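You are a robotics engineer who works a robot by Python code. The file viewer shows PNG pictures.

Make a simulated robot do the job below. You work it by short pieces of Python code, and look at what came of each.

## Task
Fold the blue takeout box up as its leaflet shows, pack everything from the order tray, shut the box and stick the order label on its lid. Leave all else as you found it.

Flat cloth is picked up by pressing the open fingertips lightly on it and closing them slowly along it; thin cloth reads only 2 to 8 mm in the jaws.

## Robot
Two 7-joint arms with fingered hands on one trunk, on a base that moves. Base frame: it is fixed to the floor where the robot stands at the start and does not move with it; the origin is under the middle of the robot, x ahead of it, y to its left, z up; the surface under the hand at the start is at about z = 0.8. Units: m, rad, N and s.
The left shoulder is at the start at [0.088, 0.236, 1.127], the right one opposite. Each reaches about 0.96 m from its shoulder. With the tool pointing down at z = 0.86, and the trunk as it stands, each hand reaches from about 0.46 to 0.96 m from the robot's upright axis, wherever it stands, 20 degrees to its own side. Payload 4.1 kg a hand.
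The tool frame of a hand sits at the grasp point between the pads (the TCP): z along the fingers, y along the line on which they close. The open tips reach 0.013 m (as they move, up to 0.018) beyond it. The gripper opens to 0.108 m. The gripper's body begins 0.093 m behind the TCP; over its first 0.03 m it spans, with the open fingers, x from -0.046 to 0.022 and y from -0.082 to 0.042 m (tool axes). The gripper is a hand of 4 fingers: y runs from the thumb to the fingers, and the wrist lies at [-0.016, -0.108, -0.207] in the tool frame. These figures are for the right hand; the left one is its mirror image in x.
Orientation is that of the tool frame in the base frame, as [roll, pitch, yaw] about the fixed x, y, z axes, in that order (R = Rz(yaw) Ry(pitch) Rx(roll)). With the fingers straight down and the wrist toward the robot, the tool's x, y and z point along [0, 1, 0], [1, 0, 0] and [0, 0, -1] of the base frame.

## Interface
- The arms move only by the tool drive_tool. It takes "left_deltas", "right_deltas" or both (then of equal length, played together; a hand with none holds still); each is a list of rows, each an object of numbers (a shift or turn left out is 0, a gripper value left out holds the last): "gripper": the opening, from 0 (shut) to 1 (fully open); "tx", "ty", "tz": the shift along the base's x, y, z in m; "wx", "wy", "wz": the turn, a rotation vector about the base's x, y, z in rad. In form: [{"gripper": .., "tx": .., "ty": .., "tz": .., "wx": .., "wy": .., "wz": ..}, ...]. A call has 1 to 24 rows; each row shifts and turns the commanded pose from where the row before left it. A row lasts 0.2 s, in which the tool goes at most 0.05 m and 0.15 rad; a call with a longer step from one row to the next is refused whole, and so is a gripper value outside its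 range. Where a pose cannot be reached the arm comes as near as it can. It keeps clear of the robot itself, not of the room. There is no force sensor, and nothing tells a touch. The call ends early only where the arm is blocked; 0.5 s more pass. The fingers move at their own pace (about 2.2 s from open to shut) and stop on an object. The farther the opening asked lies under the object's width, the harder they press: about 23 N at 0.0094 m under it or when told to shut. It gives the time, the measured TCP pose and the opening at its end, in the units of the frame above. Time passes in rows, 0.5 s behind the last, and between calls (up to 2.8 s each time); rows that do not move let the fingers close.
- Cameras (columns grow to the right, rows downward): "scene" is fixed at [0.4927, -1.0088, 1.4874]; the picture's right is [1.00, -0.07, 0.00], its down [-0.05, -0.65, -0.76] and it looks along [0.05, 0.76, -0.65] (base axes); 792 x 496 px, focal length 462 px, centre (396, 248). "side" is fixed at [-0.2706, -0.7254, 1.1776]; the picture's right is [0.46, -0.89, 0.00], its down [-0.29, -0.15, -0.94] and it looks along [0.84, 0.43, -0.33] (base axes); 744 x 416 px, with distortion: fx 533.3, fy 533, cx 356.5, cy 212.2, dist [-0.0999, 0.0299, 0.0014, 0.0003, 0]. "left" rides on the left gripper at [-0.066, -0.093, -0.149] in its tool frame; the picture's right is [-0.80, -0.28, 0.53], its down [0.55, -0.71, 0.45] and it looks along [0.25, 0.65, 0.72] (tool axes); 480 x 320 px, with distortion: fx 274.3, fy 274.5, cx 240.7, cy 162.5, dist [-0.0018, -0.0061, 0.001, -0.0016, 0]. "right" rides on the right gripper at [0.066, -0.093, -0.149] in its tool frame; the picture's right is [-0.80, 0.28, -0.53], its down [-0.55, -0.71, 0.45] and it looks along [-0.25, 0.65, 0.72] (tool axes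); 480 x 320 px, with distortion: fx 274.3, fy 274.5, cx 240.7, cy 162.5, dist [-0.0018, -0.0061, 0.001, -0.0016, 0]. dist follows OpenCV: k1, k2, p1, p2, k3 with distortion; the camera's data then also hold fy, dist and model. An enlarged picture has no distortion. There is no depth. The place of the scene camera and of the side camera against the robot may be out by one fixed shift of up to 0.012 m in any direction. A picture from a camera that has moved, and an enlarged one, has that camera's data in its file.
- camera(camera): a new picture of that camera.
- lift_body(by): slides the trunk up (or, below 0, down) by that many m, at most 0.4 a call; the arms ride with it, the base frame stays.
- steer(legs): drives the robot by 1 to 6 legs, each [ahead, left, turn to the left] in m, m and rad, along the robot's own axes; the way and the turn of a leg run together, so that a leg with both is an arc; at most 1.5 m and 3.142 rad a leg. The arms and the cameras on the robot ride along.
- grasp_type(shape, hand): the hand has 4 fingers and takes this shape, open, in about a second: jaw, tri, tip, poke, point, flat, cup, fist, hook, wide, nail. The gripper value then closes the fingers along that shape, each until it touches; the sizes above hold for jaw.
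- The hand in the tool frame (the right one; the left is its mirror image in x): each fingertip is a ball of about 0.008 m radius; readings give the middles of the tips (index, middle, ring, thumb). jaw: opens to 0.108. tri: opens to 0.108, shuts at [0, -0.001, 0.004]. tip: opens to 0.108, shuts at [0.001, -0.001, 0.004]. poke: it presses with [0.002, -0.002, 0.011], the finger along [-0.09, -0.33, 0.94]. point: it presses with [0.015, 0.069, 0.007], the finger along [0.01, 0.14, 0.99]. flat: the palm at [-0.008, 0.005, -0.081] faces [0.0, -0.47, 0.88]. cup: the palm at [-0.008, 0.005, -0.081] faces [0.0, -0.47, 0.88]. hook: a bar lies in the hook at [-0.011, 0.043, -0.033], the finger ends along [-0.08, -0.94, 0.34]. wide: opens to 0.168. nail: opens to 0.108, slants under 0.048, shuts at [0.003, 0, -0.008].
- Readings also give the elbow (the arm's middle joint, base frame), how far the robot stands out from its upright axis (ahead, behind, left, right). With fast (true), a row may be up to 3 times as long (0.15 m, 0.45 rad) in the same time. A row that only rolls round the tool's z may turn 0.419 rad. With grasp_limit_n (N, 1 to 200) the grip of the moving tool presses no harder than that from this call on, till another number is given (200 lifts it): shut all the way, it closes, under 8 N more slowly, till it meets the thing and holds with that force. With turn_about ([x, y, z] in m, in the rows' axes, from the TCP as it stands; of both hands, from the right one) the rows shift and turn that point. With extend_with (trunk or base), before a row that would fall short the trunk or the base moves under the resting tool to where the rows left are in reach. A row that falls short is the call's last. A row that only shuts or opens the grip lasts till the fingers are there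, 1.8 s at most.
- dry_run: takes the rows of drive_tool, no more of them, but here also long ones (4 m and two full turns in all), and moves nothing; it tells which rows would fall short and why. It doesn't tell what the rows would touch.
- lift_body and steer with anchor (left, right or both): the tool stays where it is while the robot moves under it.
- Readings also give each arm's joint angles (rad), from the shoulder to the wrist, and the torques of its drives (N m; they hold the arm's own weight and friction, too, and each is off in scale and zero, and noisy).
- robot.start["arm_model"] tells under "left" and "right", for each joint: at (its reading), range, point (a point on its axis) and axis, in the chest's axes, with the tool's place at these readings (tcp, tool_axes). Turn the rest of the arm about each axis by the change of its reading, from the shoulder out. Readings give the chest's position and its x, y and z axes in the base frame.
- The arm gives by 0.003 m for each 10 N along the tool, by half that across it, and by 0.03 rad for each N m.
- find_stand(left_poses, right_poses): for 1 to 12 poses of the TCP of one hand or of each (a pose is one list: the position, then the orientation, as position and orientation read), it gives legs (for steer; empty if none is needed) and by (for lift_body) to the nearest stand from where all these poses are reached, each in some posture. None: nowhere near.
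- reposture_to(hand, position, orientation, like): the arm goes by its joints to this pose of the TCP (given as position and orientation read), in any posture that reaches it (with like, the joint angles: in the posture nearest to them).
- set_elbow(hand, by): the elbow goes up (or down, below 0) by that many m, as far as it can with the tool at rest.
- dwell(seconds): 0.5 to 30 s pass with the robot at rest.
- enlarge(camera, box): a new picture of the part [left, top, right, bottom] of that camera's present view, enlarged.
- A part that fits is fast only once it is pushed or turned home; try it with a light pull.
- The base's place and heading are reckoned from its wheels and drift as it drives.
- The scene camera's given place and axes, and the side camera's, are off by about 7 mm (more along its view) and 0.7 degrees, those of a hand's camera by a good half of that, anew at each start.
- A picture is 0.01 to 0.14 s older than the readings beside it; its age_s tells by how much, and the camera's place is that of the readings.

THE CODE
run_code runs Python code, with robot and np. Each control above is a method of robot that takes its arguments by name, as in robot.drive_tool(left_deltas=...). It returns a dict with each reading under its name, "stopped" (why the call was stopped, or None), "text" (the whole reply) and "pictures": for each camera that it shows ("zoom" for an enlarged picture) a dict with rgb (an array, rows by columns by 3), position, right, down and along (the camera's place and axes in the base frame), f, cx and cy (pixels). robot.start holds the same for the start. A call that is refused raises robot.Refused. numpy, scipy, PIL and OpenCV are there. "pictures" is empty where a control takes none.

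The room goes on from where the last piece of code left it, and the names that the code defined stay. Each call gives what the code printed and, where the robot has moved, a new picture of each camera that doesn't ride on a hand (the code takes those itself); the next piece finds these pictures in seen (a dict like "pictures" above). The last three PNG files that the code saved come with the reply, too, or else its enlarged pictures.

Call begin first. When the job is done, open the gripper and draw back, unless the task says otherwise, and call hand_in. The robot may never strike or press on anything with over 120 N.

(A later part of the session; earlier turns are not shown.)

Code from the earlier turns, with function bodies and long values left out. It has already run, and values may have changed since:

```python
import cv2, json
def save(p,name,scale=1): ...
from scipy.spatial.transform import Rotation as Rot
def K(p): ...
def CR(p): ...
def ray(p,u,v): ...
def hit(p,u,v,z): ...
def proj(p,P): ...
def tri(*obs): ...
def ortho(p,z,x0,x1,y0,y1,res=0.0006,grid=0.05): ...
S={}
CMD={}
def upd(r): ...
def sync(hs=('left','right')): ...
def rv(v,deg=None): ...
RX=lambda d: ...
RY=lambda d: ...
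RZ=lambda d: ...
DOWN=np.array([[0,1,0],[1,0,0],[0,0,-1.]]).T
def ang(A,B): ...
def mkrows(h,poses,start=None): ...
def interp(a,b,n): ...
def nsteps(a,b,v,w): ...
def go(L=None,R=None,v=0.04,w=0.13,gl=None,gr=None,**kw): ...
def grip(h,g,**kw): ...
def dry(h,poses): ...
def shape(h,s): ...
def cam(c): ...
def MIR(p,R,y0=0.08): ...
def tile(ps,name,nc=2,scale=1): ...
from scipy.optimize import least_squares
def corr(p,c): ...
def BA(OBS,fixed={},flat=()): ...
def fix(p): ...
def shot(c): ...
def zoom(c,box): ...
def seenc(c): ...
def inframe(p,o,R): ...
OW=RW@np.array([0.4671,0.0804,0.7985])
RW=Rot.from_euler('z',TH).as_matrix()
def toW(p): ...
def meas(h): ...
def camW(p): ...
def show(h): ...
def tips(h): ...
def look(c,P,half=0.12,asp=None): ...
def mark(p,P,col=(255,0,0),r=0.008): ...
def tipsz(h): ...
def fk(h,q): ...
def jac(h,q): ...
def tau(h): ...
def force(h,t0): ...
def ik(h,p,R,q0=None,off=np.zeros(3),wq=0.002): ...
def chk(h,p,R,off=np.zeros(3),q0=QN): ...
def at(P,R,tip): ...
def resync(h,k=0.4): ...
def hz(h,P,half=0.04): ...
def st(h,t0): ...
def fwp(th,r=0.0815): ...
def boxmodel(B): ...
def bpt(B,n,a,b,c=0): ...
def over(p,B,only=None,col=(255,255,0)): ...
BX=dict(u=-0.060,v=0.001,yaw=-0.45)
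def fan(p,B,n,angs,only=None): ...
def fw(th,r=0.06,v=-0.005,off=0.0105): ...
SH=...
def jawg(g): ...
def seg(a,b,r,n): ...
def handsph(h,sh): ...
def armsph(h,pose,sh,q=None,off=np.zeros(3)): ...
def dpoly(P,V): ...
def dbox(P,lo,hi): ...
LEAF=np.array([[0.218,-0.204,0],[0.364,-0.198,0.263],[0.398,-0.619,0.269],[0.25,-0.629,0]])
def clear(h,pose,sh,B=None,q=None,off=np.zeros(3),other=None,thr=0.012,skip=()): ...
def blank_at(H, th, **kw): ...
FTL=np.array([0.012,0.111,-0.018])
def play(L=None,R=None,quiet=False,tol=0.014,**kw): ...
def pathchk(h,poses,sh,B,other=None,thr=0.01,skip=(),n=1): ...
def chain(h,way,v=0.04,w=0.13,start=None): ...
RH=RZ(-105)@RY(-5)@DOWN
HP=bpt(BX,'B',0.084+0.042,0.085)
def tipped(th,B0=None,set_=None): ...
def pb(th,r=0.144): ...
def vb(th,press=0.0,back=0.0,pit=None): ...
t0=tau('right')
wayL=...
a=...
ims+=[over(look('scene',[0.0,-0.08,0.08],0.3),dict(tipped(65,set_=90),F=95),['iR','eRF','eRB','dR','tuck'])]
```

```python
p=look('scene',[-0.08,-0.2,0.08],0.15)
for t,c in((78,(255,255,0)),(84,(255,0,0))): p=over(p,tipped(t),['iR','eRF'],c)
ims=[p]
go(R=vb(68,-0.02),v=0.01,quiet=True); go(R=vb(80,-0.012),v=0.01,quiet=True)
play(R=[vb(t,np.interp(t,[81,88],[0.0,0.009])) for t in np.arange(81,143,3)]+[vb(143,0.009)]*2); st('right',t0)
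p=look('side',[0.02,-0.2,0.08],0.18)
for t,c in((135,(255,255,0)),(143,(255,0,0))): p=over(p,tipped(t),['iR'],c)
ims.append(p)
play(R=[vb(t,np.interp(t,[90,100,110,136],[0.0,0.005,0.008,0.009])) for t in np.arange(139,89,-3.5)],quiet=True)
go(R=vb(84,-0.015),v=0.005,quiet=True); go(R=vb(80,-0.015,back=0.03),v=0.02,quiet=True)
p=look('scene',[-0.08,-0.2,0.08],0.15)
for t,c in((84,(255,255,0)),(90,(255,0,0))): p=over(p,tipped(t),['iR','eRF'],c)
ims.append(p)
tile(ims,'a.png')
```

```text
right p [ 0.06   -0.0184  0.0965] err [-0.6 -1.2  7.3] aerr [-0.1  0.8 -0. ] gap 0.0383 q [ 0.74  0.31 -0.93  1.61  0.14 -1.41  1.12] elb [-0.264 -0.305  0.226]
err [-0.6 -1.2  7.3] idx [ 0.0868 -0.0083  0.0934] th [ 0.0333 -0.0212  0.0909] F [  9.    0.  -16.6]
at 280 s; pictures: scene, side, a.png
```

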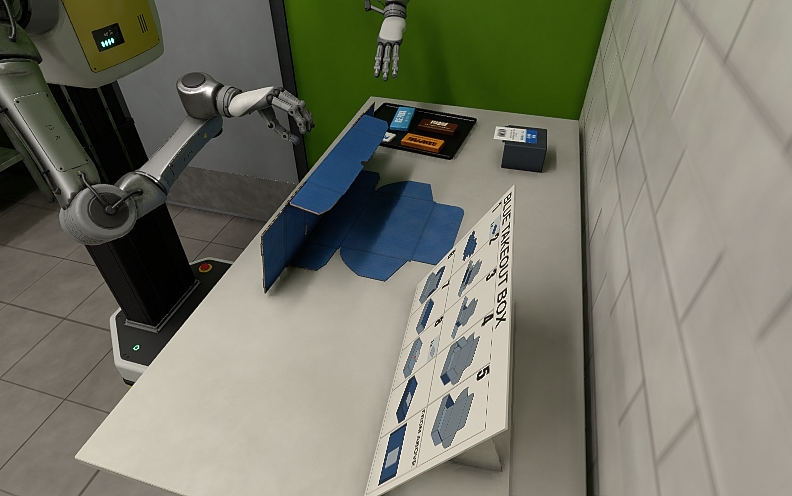

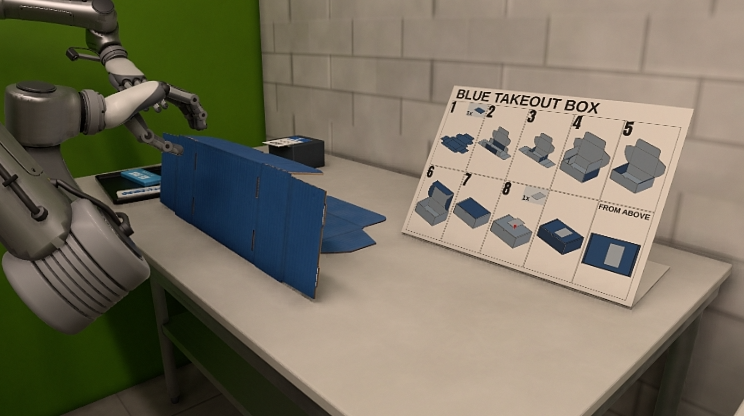

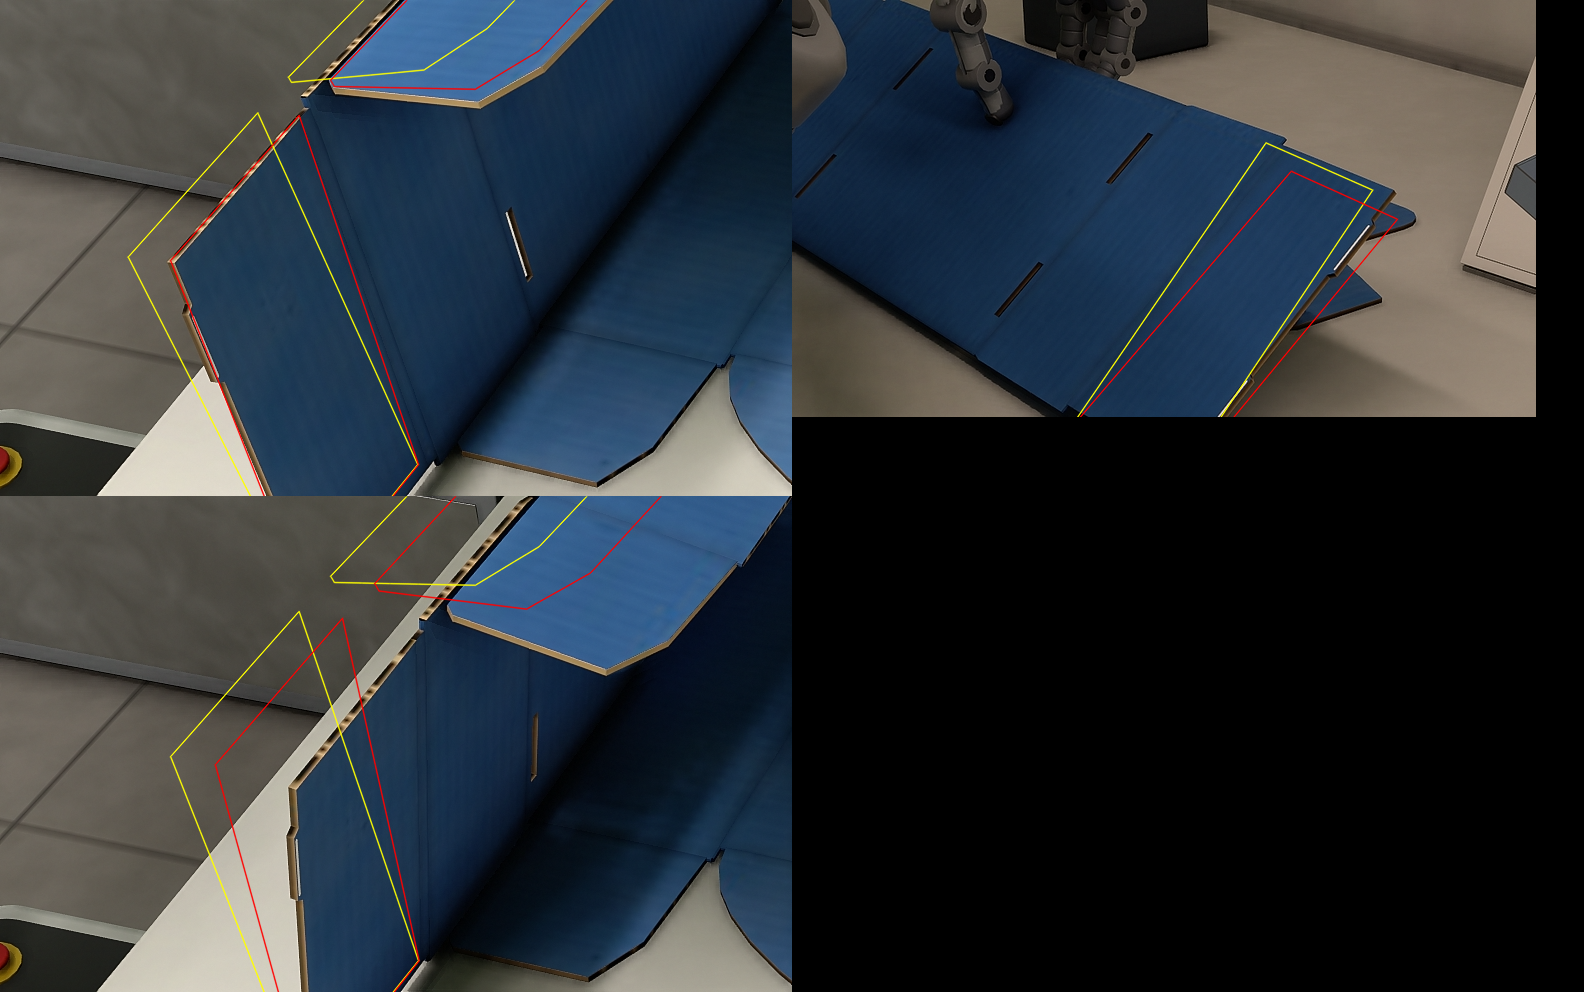

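```python
def hk(th,gap=0.0,up=0.0,F=88):
    B=dict(tipped(th,set_=max(th,83)),F=F); pit=np.clip(17+(90-th)+(90-F),0,60)
    R=RZ(B['yaw']+2)@RY(-pit)@DOWN
    return at(bpt(B,'F',-0.1665,0.0)+np.array([0,0,up]),R,[-0.01,0.053-gap,-0.026])
B102=dict(tipped(102),F=92)
way=[(CMD['right'][0]+[0,0,0.06],RY(-30)@DOWN),hk(102,0.006,0.07,92),hk(102,0.006,0,92)]
pathchk('right',chain('right',way),'jaw',B102,thr=0.004)
for th in(83,60,45,38,30):
    ps=hk(th); Rb,tb=boxmodel(tipped(th))[1]['base']; print(th,Rb.T@(ps[0]+ps[1]@np.array(SH['jaw'][3])-tb))
r=dry('right',way+[hk(t) for t in(90,80,70,60,50,40,30)])
play(R=chain('right',way[:1]),quiet=True); grip('right',1.0,quiet=True)
play(R=chain('right',way[1:2]),quiet=True); resync('right')
go(R=way[2],v=0.012)
tile([over(look('side',[0.0,-0.03,0.14],0.2),B102,['F','eRF']),over(look('scene',[0.0,-0.03,0.14],0.2),B102,['F','eRF'])],'a.png')
```

```text
8 e 0.000 m 0.41 [ 0.6   0.19 -0.8   1.75 -0.01 -1.6   0.99] []
83 [-0.0233 -0.0001 -0.0163]
60 [-0.0233  0.0011 -0.0163]
45 [-0.0304  0.0019 -0.0205]
38 [-0.0434  0.0019 -0.0266]
30 [-0.059   0.0019 -0.0316]
every row is in reach
right fingertips at the last pose, as now bent (base frame): [[0.323, -0.031, 0.918], [0.317, -0.048, 0.917], [0.307, -0.063, 0.921], [0.295, -0.031, 0.874]]
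right p [ 0.0109 -0.0156  0.1165] err [ 0.6 -0.9 -0.9] aerr [0.1 0.2 0. ] gap 0.1063 q [ 0.62  0.22 -0.83  1.77  0.02 -1.6   1.03] elb [-0.303 -0.282  0.189]
at 285 s; pictures: scene, side, a.png
```

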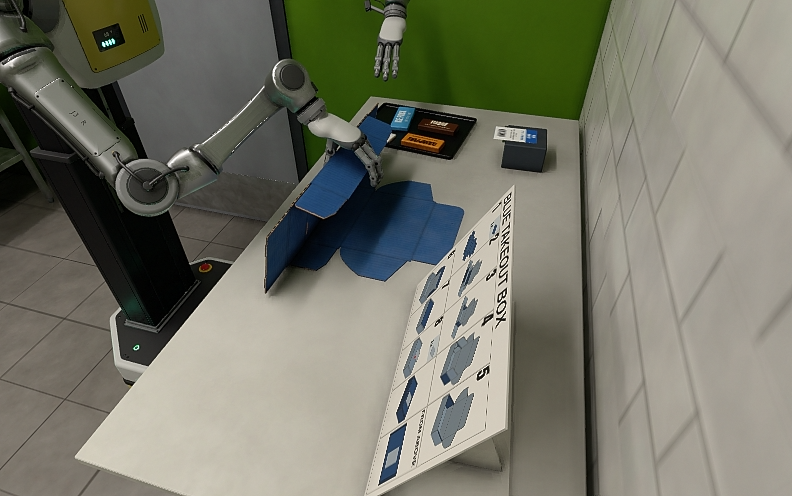

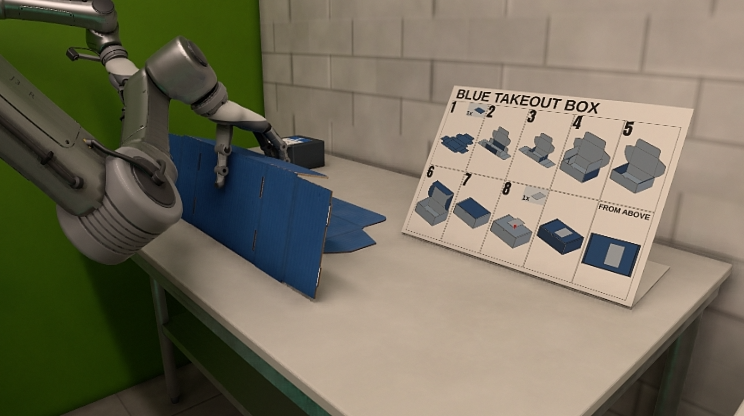

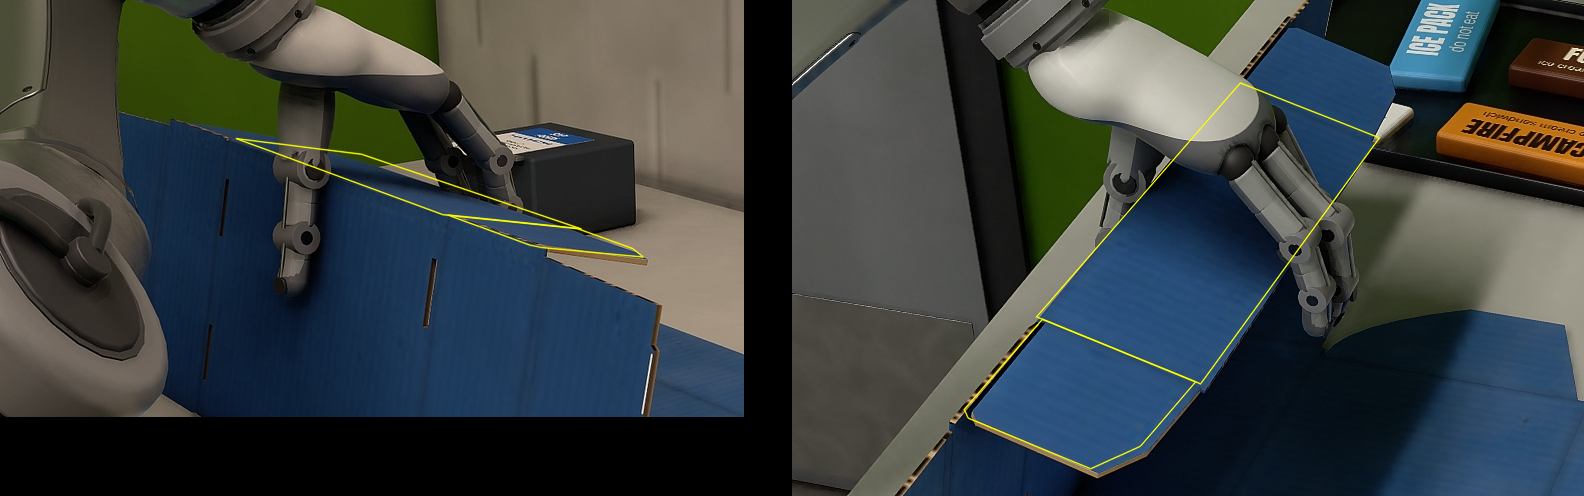

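```python
play(R=[hk(t) for t in np.arange(100,64,-2.5)])
B=dict(tipped(65,set_=83),F=88)
tile([over(look('side',[0.0,-0.08,0.1],0.33),B,['iR','eRF','dR','tuck']),over(look('scene',[0.0,-0.08,0.1],0.33),B,['iR','eRF','dR','tuck'])],'a.png')
```

```text
right p [-0.0774 -0.0127  0.136 ] err [-0.8 -2.4  0.3] aerr [ 0.1 -0.2 -0.1] gap 0.1028 q [ 0.36  0.34 -1.2   1.89 -0.94 -1.38  1.45] elb [-0.393 -0.34   0.143]
at 289 s; pictures: scene, side, a.png
```

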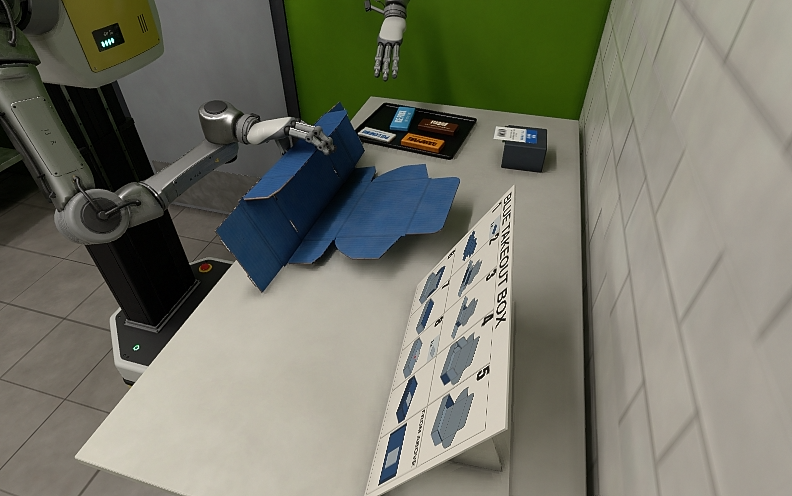

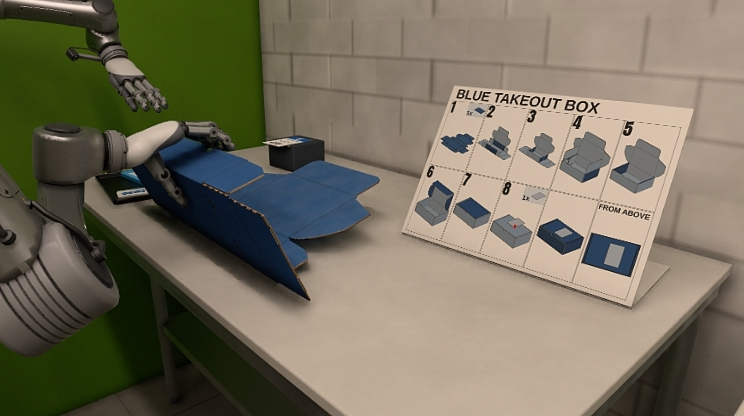

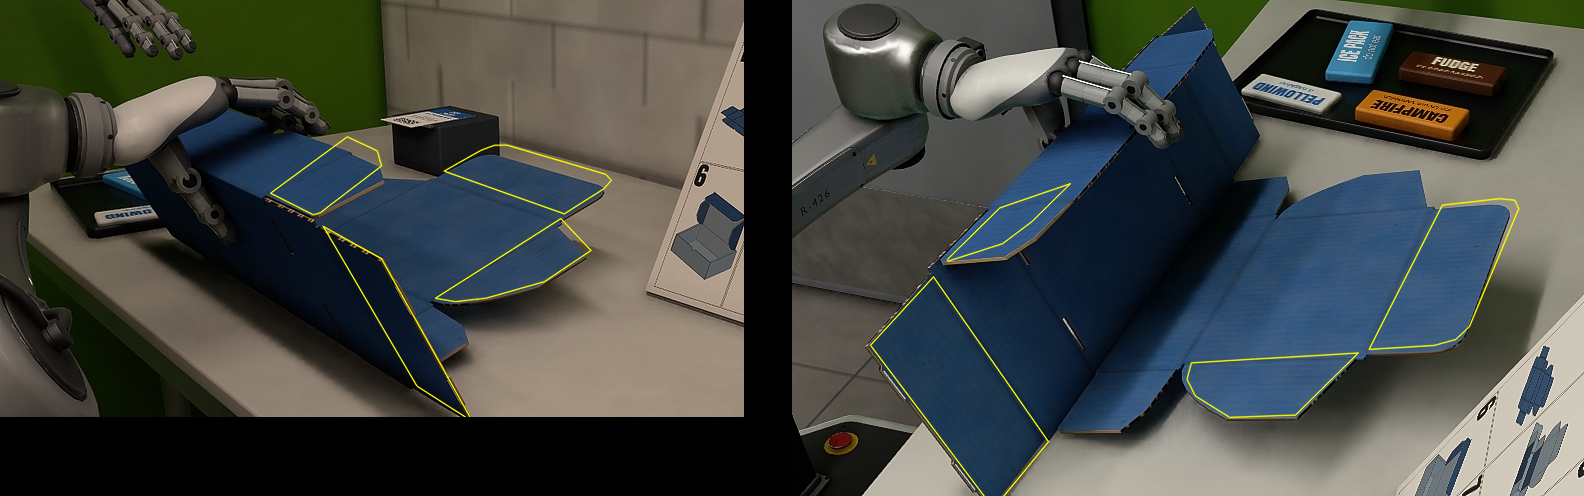

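```python
def hk2(th,pit,F=93,dz=-0.028):
    B=dict(tipped(th,set_=83),F=F); R=RZ(B['yaw']+2)@RY(-pit)@DOWN
    return at(bpt(B,'F',-0.1665,0.0),R,[-0.01,0.053,dz])
ims=[]
play(R=[hk2(t,np.interp(t,[45,65],[48,42]),np.interp(t,[55,65],[92,97])) for t in np.arange(63,44,-2)])
B=dict(tipped(45,set_=83),F=92); ims+=[over(look('side',[-0.06,-0.08,0.1],0.33),B,['iR','eRF','dR','tuck']),over(look('scene',[-0.06,-0.08,0.1],0.33),B,['iR','eRF','dR','tuck'])]
play(R=[hk2(t,np.interp(t,[33,45],[58,48]),90) for t in np.arange(43,32,-2)])
B=dict(tipped(33,set_=83),F=90); ims+=[over(look('side',[-0.06,-0.08,0.1],0.33),B,['iR','eRF','dR','tuck']),over(look('scene',[-0.06,-0.08,0.1],0.33),B,['iR','eRF','dR','tuck'])]
tile(ims,'a.png')
```

```text
right p [-0.1339 -0.009   0.1191] err [-1.8 -1.1  0.7] aerr [-0.2 -0.2 -0. ] gap 0.1031 q [ 0.27  0.35 -1.3   1.88 -1.14 -1.42  1.52] elb [-0.431 -0.345  0.129]
right p [-0.1612 -0.0082  0.1016] err [-1.9 -1.7 -0.8] aerr [-0.3 -0.1 -0.2] gap 0.1026 q [ 0.25  0.36 -1.38  1.76 -1.38 -1.45  1.71] elb [-0.446 -0.355  0.13 ]
at 293 s; pictures: scene, side, a.png
```

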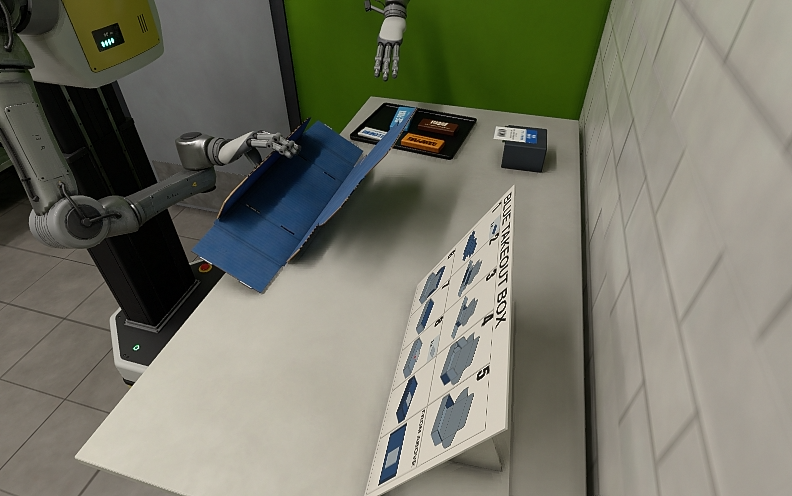

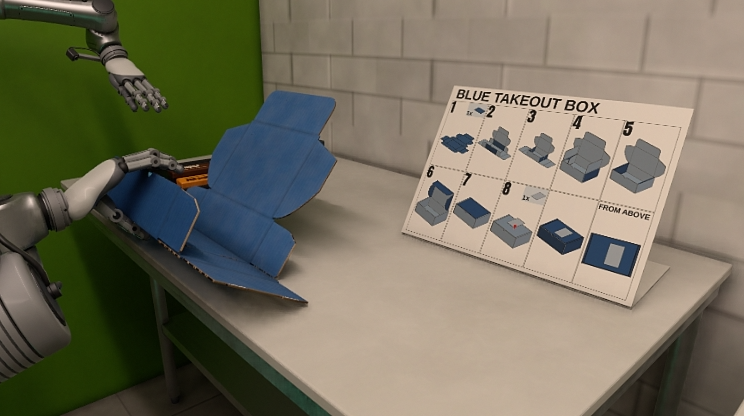

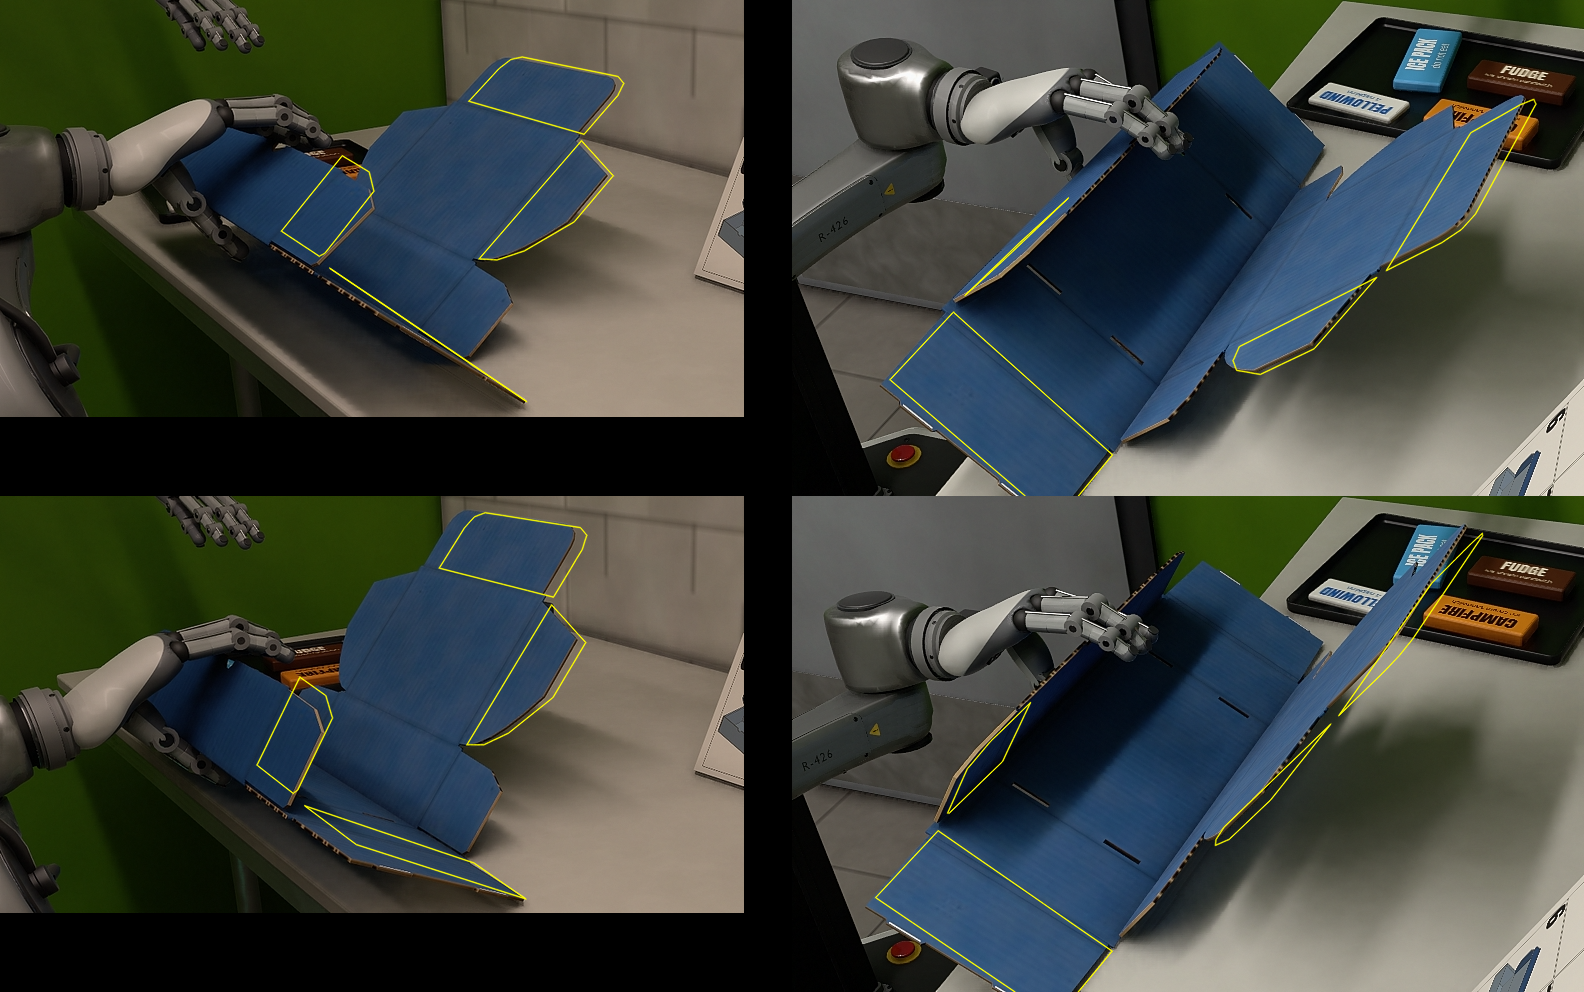

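```python
print(tips('right'))
Rr=RZ(0)@RY(-62)@DOWN; TT=np.array(SH['jaw'][3]); v0=tips('right')[3][1]
way=[at([-0.208,v0,0.02],Rr,TT),at([-0.224,v0,-0.002],Rr,TT),at([-0.24,v0,-0.006],Rr,TT)]
play(R=chain('right',way,v=0.004))
play(R=chain('right',[at([-0.255,v0,0.03],Rr,TT),at([-0.27,v0-0.03,0.07],RZ(10)@RY(-55)@DOWN,TT)],v=0.015))
BX.update(F=90,B=85)
tile([over(look('side',[-0.1,-0.05,0.13],0.36),BX),over(look('scene',[-0.1,-0.05,0.13],0.36),BX)],'a.png')
```

```text
[[-0.1263 -0.0004  0.151 ]
 [-0.1265 -0.0179  0.1517]
 [-0.1279 -0.0357  0.1538]
 [-0.1916 -0.0145  0.0494]]
right p [-0.2122 -0.0088  0.0477] err [ 0.9 -1.3 -1.1] aerr [-0.3 -0.1  0.2] gap 0.1054 q [ 0.17  0.35 -1.46  1.58 -1.55 -1.52  1.9 ] elb [-0.479 -0.351  0.123]
right p [-0.2397 -0.0321  0.1221] err [-1.4 -0.3  1. ] aerr [-0.2 -0.2  0.1] gap 0.1054 q [ 0.18  0.55 -1.5   2.02 -1.42 -1.39  1.67] elb [-0.475 -0.421  0.149]
at 299 s; pictures: scene, side, a.png
```

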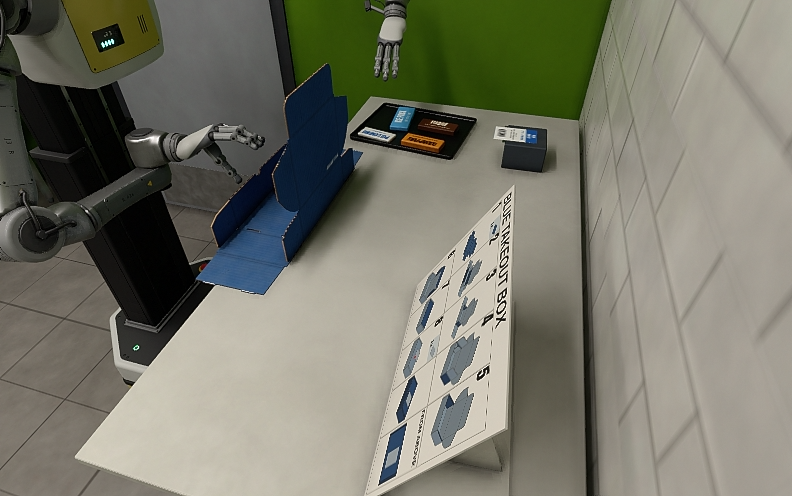

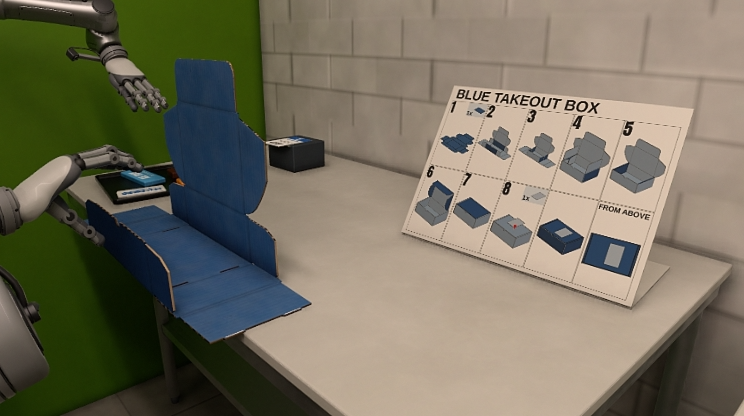

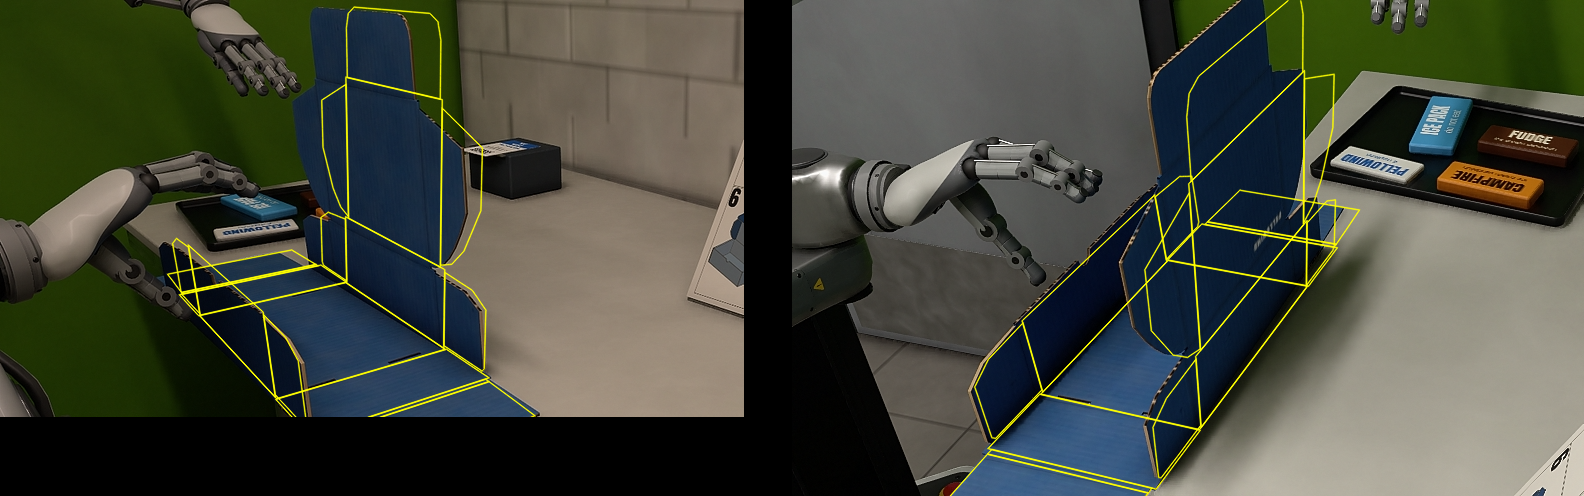

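```python
from scipy.ndimage import map_coordinates, gaussian_filter
def robotsph():
    Ps=[];rs=[]
    for h in('left','right'):
        T=np.array(S[h+'_fingertips'])*([-1,1,1] if h=='left' else 1); q=S[h+'_joint angles']
        P,r,n=armsph(h,meas(h),T,q); J=fk(h,q)[2]
        Ps+=[P,np.linspace(J[1],J[3],8)]; rs+=[r+0.003,np.full(8,0.065)]
    return np.vstack(Ps),np.concatenate(rs)
def visible(o,X,polys,own,RS):
    vis=np.ones(len(X),bool); D=X-o; L=np.linalg.norm(D,axis=1)
    for k,V in list(polys.items())+[('leaf',LEAF)]:
        n=sum(np.cross(V[i]-V[0],V[i+1]-V[0]) for i in range(1,len(V)-1)); n=n/np.linalg.norm(n)
        t=((V[0]-o)@n)/(D@n+1e-12); Y=o+t[:,None]*D; ins=(t>0)&((1-t)*L>0.005)
        for a,b in zip(V,np.roll(V,-1,0)): ins&=(np.cross(b-a,Y-a)@n)>=0
        vis&=~(ins&(own!=k))
    if RS is not None:
        U=D/L[:,None]; C=RS[0]-o; ok=np.linalg.norm(C,axis=1)>RS[1]+0.002; C=C[ok]; rr=RS[1][ok]
        t=U@C.T; d2=(C*C).sum(1)[None]-t*t
        vis&=~((d2<rr[None]**2)&(t>0)&(t<L[:,None])).any(1)
    return vis
def samples(polys,idx=None):
    if idx is None:
        idx=[]
        for k,V in polys.items():
            for i in range(len(V)):
                n=max(1,int(np.linalg.norm(V[(i+1)%len(V)]-V[i])/0.008))
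                if np.linalg.norm(V[(i+1)%len(V)]-V[i])>0.012: idx+=[(k,i,(j+.5)/n) for j in range(n)]
    A=np.array([polys[k][i] for k,i,t in idx]); Bq=np.array([polys[k][(i+1)%len(polys[k])] for k,i,t in idx]); t=np.array([t for k,i,t in idx])[:,None]
    return A+(Bq-A)*t,Bq-A,idx
def fit(B,pics,free,ranges=(0.012,0.008,0.005,0.003,0.003),prior=1.0):
    B=dict(B); RS=robotsph(); sc_=np.array([0.001 if f in'uvz' and len(f)==1 else 1.0 for f in free]); x0=np.array([B.get(f,0) for f in free])/sc_; x=x0.copy()
    G=[gaussian_filter(np.log(np.asarray(p['rgb']).astype(float)+12),(0.9,0.9,0)) for p in pics]
    mk=lambda x:dict(B,**dict(zip(free,[float(a) for a in x*sc_])))
    for rg in ranges:
        polys=boxmodel(mk(x))[0]; X,E,idx=samples(polys); own=np.array([i[0] for i in idx]); M=[]
        for p,g in zip(pics,G):
            uv=proj(p,X); e=proj(p,X+E*0.01)-uv; nrm=np.stack([-e[:,1],e[:,0]],1); nrm/=np.linalg.norm(nrm,axis=1)[:,None]+1e-9
            ppm=p['f']/((X-p['position'])@p['along']); Hh,Ww=g.shape[:2]
            ok=visible(p['position'],X,polys,own,RS)&(uv[:,0]>5)&(uv[:,0]<Ww-5)&(uv[:,1]>5)&(uv[:,1]<Hh-5)
            if not ok.any(): M.append(None); continue
            s=np.linspace(-1,1,41)[None]*(rg*ppm[ok])[:,None]; Q=uv[ok][:,None]+s[:,:,None]*nrm[ok][:,None]
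            f=lambda Q:np.stack([map_coordinates(g[:,:,c],[Q[...,1],Q[...,0]],order=1,mode='nearest') for c in range(3)],-1)
            dl=np.maximum(1.0,0.0008*ppm[ok])[:,None,None]*nrm[ok][:,None]; gr=np.linalg.norm(f(Q+dl)-f(Q-dl),axis=2)
            w=(gr*np.exp(-0.7*np.linspace(-1,1,41)**2)[None]); j=w.argmax(1); ii=np.arange(len(j))
            ww=np.where(np.abs(s-s[ii,j][:,None])<0.004*ppm[ok][:,None],w**2,0); sb=(ww*s).sum(1)/(ww.sum(1)+1e-9)
            M.append((ok,uv[ok]+sb[:,None]*nrm[ok],nrm[ok],np.clip(gr[ii,j]/0.5,0,1)/ppm[ok]))
        def res(x):
            X=samples(boxmodel(mk(x))[0],idx)[0]; r=[((proj(p,X[m[0]])-m[1])*m[2]).sum(1)*m[3]/0.0012 for p,m in zip(pics,M) if m]
            return np.r_[np.concatenate(r),(x-x0)*0.08*prior]
        x=least_squares(res,x,loss='cauchy',max_nfev=8,diff_step=None,x_scale=1.0).x
    out=mk(x); print({f:round(out[f],4 if f in('u','v','z') else 1) for f in free}); return out
def overv(p,B,col=(255,255,0)):
    polys=boxmodel(B)[0]; X,E,idx=samples(polys); ok=visible(p['position'],X,polys,np.array([i[0] for i in idx]),robotsph())
    im=np.ascontiguousarray(np.asarray(p['rgb']).astype(np.uint8)).copy()
    for u,v in proj(p,X[ok]):
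        if abs(u)<3000 and abs(v)<3000: cv2.circle(im,(int(round(u*8)),int(round(v*8))),9,col,-1,cv2.LINE_AA,3)
    return dict(p,rgb=im)
def views(c=None,half=0.36,z=0.11):
    c=np.array([BX['u']+0.02,BX['v']-0.03,z]) if c is None else c
    return [look('side',c,half),look('scene',c,half)]
BX.update(u=-0.146,v=-0.017,yaw=-0.5,B=89)
V=views(); BX=fit(BX,V,['u','v','yaw','F','B','lid','tuck','eRF','eRB','eLF','eLB','dL','dR'])
tile([overv(p,BX) for p in V],'a.png')
```

```text
{'u': -0.1506, 'v': -0.0197, 'yaw': -0.1, 'F': 90.4, 'B': 90.7, 'lid': -0.3, 'tuck': -2.4, 'eRF': -0.4, 'eRB': 0.2, 'eLF': -0.8, 'eLB': 0.4, 'dL': 0.5, 'dR': -0.9}
at 299 s; pictures: a.png
```

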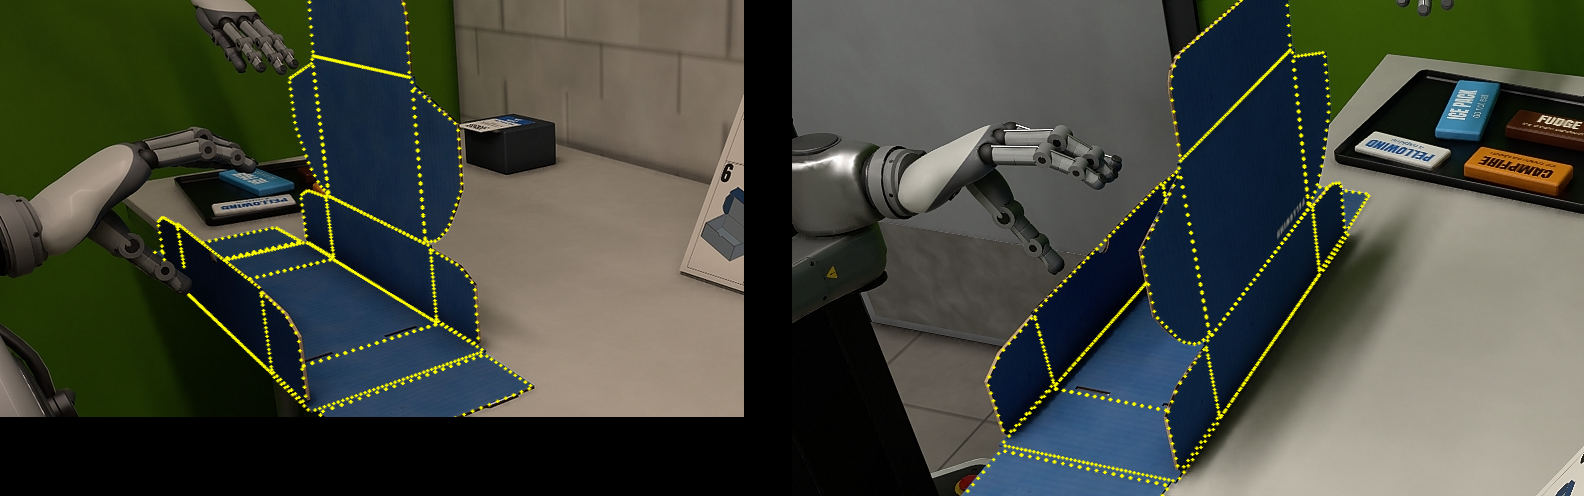

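```python
PT_=np.array([0.016,0.071,0.001])
def mir(t,h): return np.array(t)*([-1,1,1] if h=='left' else 1)
def ear(name,th,r=0.06,z=0.048,B0=None,off=0.0105):
    B=dict(B0 or BX,**{name:th}); s=1 if name[1]=='L' else -1; t=-1 if name[2]=='F' else 1; h='left' if s>0 else 'right'
    yaw=np.interp(th,[0,90,135],[35,80,100]) if t<0 else np.interp(th,[0,45,90,135],[108,100,80,58])
    R=RZ(B['yaw']-s*yaw)@RY(-28)@DOWN
    return at(bpt(B,name,t*(0.084+z),s*(0.123+r),-off),R,mir(PT_,h))
def hold(h,z,du=0.002,dv=0.05,yaw=70):
    s=1 if h=='left' else -1
    p=bpt(BX,'base',du,s*dv); return (np.array([p[0],p[1],z]),RZ(BX['yaw']-s*yaw)@DOWN)
shape('left','jaw')
wayL=[(np.array([-0.17,0.26,0.2]),RZ(-70)@DOWN),hold('left',0.14),hold('left',0.03)]
pathchk('left',chain('left',wayL),'jaw',BX,thr=0.015)
ql=ik('left',*hold('left',0.012))[0]; OL=armsph('left',hold('left',0.012),'jaw',ql)
for n in('eRF','eRB'):
    ths=list(range(-15,136,15)); print(n)
    pathchk('right',[ear(n,t) for t in ths],'point',[dict(BX,**{n:max(t,0)}) for t in ths],other=OL,thr=0.008)
```

```text
left jaw [[-0.0087, 0.0632, 0.0035], [0.0099, 0.0663, 0.0036], [0.0275, 0.0663, -0.0009], [0.0064, -0.0598, 0.003]] 0.1052
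14 e 0.000 m 0.43 [ 0.7   0.77 -1.29  2.08  0.71 -0.85  0.25] ['f0-base 14', 'f1-base 14']
eRF
1 e 0.000 m 0.48 [ 0.36  1.34 -1.68  2.03 -1.5  -0.76  2.4 ] ['f0-eRF 1']
2 e 0.000 m 0.37 [ 0.5   1.37 -1.71  1.96 -1.68 -0.64  2.63] ['f0-eRF 1']
3 e 0.000 m 0.12 [ 0.67  1.36 -1.78  1.88 -1.9  -0.57  2.89] ['f0-eRF 1']
4 e 0.000 m 0.02 [ 1.1   1.2  -2.31  1.78 -1.85 -0.78  2.98] ['f0-eRF 1']
5 e 0.010 m 0.02 [ 1.28  1.04 -2.55  1.72 -1.79 -0.91  2.98] ['f0-eRF 1']
6 e 0.023 m 0.02 [ 1.32  0.99 -2.55  1.69 -1.84 -0.89  2.98] ['f0-eRF 1']
7 e 0.035 m 0.02 [ 1.36  0.93 -2.55  1.66 -1.89 -0.87  2.98] ['f0-eRF 1']
8 e 0.045 m 0.02 [ 1.39  0.88 -2.55  1.64 -1.93 -0.86  2.98] ['f0-eRF 1']
9 e 0.053 m 0.02 [ 1.41  0.82 -2.55  1.62 -1.98 -0.86  2.98] ['f0-eRF 1']
10 e 0.060 m 0.02 [ 1.44  0.77 -2.55  1.61 -2.03 -0.85  2.98] ['f0-eRF 1']
eRB
1 e 0.000 m 0.43 [ 0.89  0.67 -1.54  0.49 -0.31  1.58  0.81] ['f0-eRB 0']
2 e 0.000 m 0.57 [ 0.84  0.79 -1.49  0.72 -0.33  1.43  0.85] ['f0-eRB 1']
3 e 0.000 m 0.69 [ 0.8   0.87 -1.46  0.9  -0.34  1.31  0.89] ['f0-eRB 1']
4 e 0.000 m 0.81 [ 0.75  0.93 -1.43  1.04 -0.34  1.2   0.91] ['f0-eRB 1']
5 e 0.000 m 1.00 [ 0.67  1.01 -1.37  1.23 -0.32  1.01  0.95] ['f0-eRB 1']
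6 e 0.000 m 1.12 [ 0.59  1.06 -1.32  1.39 -0.31  0.83  0.97] ['f0-eRB 1']
7 e 0.000 m 0.98 [ 0.5   1.09 -1.26  1.53 -0.29  0.65  0.98] ['f0-eRB 1']
8 e 0.000 m 0.86 [ 0.41  1.09 -1.2   1.66 -0.28  0.45  0.99] ['f0-eRB 1']
9 e 0.000 m 0.76 [ 0.32  1.06 -1.13  1.76 -0.29  0.27  1.  ] ['f0-eRB 1']
10 e 0.000 m 0.68 [ 0.24  1.01 -1.06  1.83 -0.31  0.09  1.02] ['f0-eRB 1']
at 300 s; pictures: scene, side
```

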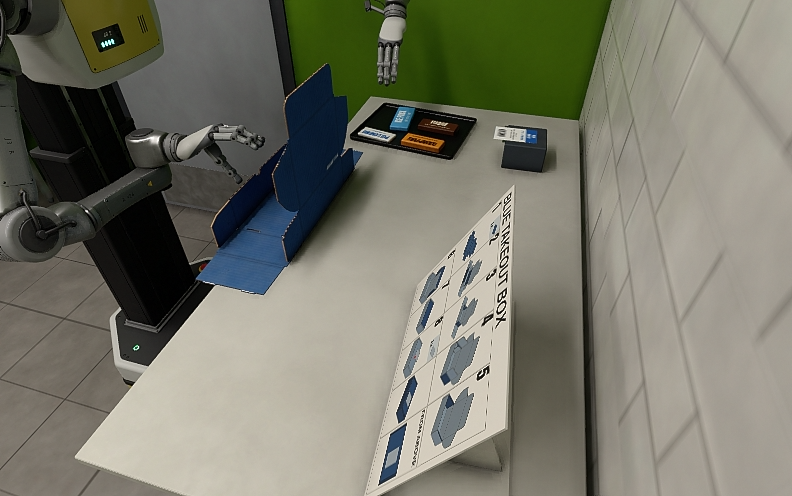

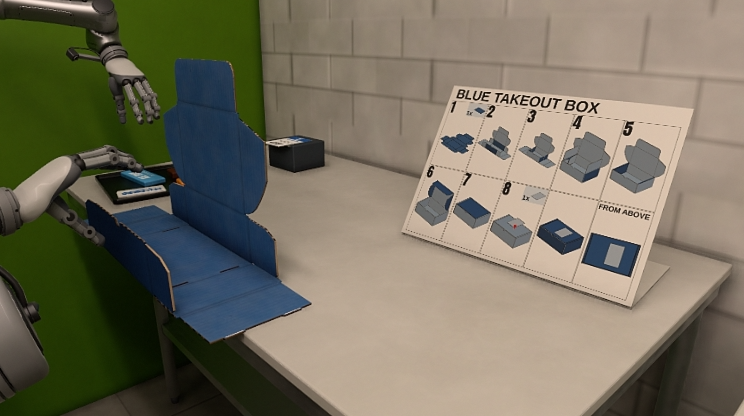

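```python
upd(robot.lift_body(by=0.07)); sync()
play(L=chain('left',wayL)); resync('left')
go(L=hold('left',0.021),v=0.006,quiet=True); resync('left'); t0L=tau('left')
go(L=hold('left',0.008),v=0.004,quiet=True); st('left',t0L)
shape('right','point')
e0=ear('eRF',-20)
way=[(e0[0]+[-0.03,0,0.09],e0[1]),e0]
pathchk('right',chain('right',way),'point',BX)
dry('right',way+[ear('eRF',t) for t in range(0,136,15)])
```

```text
left p [-0.1441  0.0264  0.0311] err [ 4.4 -3.9  1.1] aerr [-0.2  0.1 -0.1] gap 0.1042 q [ 0.64  0.7  -1.33  1.92  0.66 -0.73  0.18] elb [-0.324  0.429  0.318]
err [ 1.3 -0.8  6.7] idx [-0.1345 -0.0322  0.0134] th [-0.161   0.0908  0.0116] F [  1.7  -1.7 -13.8]
right point [[0.0146, 0.0693, 0.0003], [-0.0107, -0.0089, -0.055], [-0.0266, -0.0113, -0.0639], [0.0107, 0.037, -0.0288]] 0.0
9 e 0.000 m 0.54 [ 0.31  1.19 -1.7   1.83 -1.57 -0.81  2.46] []
every row is in reach
right fingertips at the last pose, as now bent (base frame): [[0.255, -0.123, 0.846], [0.262, -0.22, 0.86], [0.276, -0.231, 0.869], [0.25, -0.166, 0.856]]
at 309 s; pictures: scene, side
```

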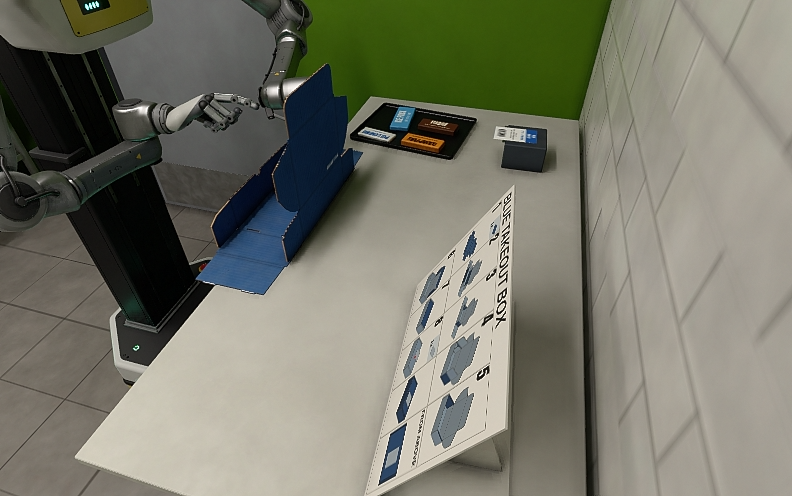

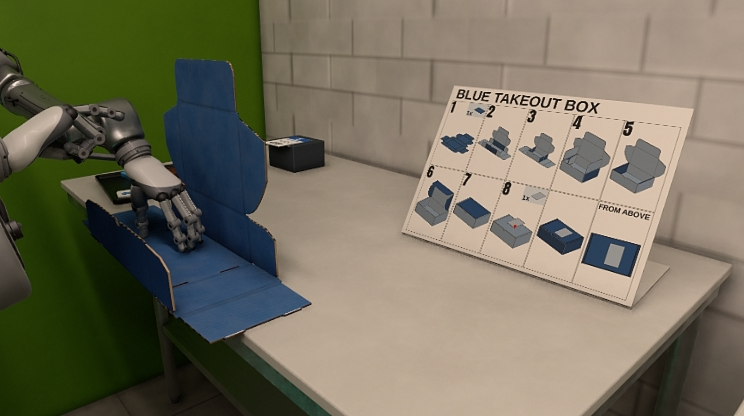

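```python
play(R=chain('right',way)); resync('right')
play(R=[ear('eRF',t) for t in np.arange(-14,91,6.5)])
V=views(half=0.25,z=0.05); ims=[overv(V[0],dict(BX,eRF=90))]
play(R=[ear('eRF',t) for t in list(np.arange(96,129,6))+[129]])
V=views(half=0.25,z=0.05); fit(dict(BX,eRF=128),V,['u','v','yaw','F','eRF']); ims+=[overv(V[1],dict(BX,eRF=128))]
play(R=[ear('eRF',t) for t in np.arange(121,55,-8)],quiet=True)
V=views(half=0.25,z=0.05); BX=fit(dict(BX,eRF=88),V,['u','v','yaw','F','eRF'])
tile(ims+[overv(p,BX) for p in V],'a.png')
```

```text
right p [-0.3081 -0.2461  0.02  ] err [-0.4 -1.7  2.8] aerr [-0.1  0.  -0.2] gap 0.1037 q [ 0.29  1.2  -1.69  1.85 -1.57 -0.82  2.44] elb [-0.468 -0.593  0.394]
STOPPED None []
right p [-0.2115 -0.2478  0.0152] err [-41.6 -29.7  -1.5] aerr [ -0.2  -0.3 -19. ] gap 0.1037 q [ 1.12  0.91 -2.54  1.53 -1.72 -1.02  3.  ] elb [-0.248 -0.49   0.472]
Traceback (most recent call last):
  File "code53", line 3, in <module>
    play(R=[ear('eRF',t) for t in np.arange(-14,91,6.5)])
    ~~~~^^^^^^^^^^^^^^^^^^^^^^^^^^^^^^^^^^^^^^^^^^^^^^^^^
  File "code32", line 16, in play
    sync(P.keys()); raise RuntimeError('stopped')
                    ^^^^^^^^^^^^^^^^^^^^^^^^^^^^^
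RuntimeError: stopped
at 318 s; pictures: scene, side
```

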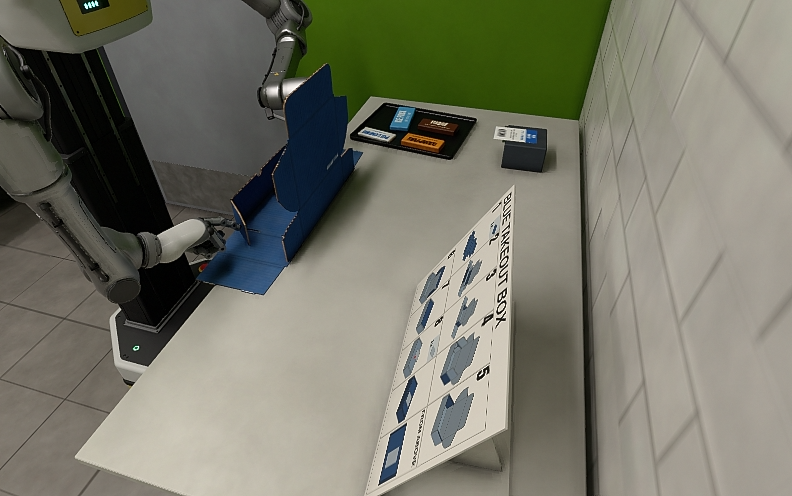

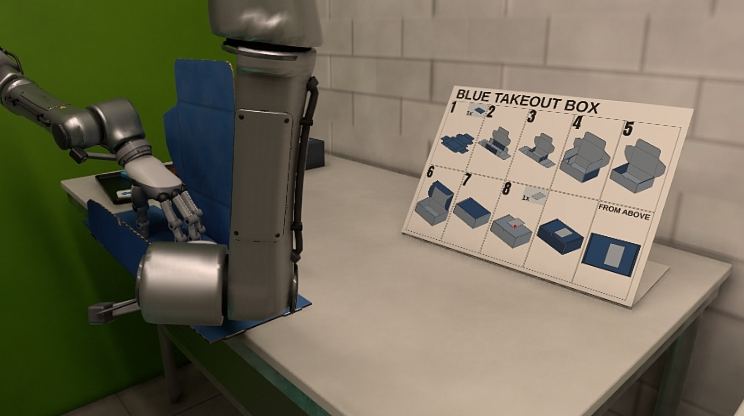

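```python
play(R=chain('right',[ear('eRF',20),(ear('eRF',0)[0]+[-0.03,-0.04,0.06],ear('eRF',0)[1])],v=0.025))
for th in(30,60,90,130):
    for seed in([0.0,0.8,-0.8,1.8,0.0,0.1,0.6],[0.4,1.0,-1.1,1.7,0.8,-0.3,0.0]):
        print(th,end=' '); chk('right',*ear('eRF',th),q0=seed)
def jchk(h,q1,sh,B,other=None,thr=0.015):
    q0=np.array(S[h+'_joint angles']); bad=False
    for t in np.linspace(0,1,13):
        q=q0+(np.array(q1)-q0)*t; p,R,_,_=fk(h,q); c=clear(h,(p,R),sh,B,q,other=other,thr=thr)
        if c: print(round(t,2),p,c); bad=True
    return not bad
def repost(h,pose,like=None):
    kw={} if like is None else dict(like=[float(a) for a in like])
    upd(robot.reposture_to(hand=h,position=[float(a) for a in RW@pose[0]+OW],orientation=[float(a) for a in Rot.from_matrix(RW@pose[1]).as_euler('xyz')],**kw))
    CMD[h]=(np.array(pose[0],float),pose[1]); show(h)
    if np.linalg.norm(meas(h)[0]-pose[0])>0.008: sync([h])
```

```text
right p [-0.3194 -0.2912  0.0781] err [-1.6  0.5  1. ] aerr [-0.1  0.3  0.4] gap 0.1037 q [ 0.65  1.34 -2.15  1.97 -1.56 -1.01  2.54] elb [-0.415 -0.606  0.482]
30 right e 0.0000 m 0.67 [-0.23  0.98 -0.79  1.84 -0.06  0.19  0.53] elb [-0.6  -0.56  0.33] wr [-0.35 -0.42  0.15]
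30 right e 0.0000 m 0.53 [-0.18  1.05 -0.86  1.98  0.69  0.09 -0.15] elb [-0.59 -0.57  0.35] wr [-0.35 -0.42  0.15]
60 right e 0.0000 m 0.85 [ 0.12  1.07 -1.09  1.67 -0.1   0.4   0.66] elb [-0.5  -0.57  0.35] wr [-0.27 -0.43  0.15]
60 right e 0.0000 m 0.70 [ 0.36  1.17 -1.43  1.81  0.62  0.35  0.06] elb [-0.44 -0.58  0.4 ] wr [-0.27 -0.43  0.15]
90 right e 0.0000 m 1.05 [ 0.39  1.01 -1.29  1.46 -0.24  0.64  0.81] elb [-0.42 -0.55  0.35] wr [-0.19 -0.41  0.15]
90 right e 0.0001 m 0.80 [ 0.69  1.07 -1.77  1.6   0.39  0.57  0.33] elb [-0.35 -0.55  0.41] wr [-0.19 -0.41  0.15]
130 right e 0.0000 m 1.12 [ 0.6   0.88 -1.42  1.26 -0.39  0.89  0.88] elb [-0.34 -0.5   0.35] wr [-0.12 -0.36  0.15]
130 right e 0.0001 m 0.84 [ 0.29  0.7  -0.58  1.54  1.9  -1.17 -1.53] elb [-0.41 -0.48  0.27] wr [-0.12 -0.36  0.15]
at 322 s; pictures: scene, side
```

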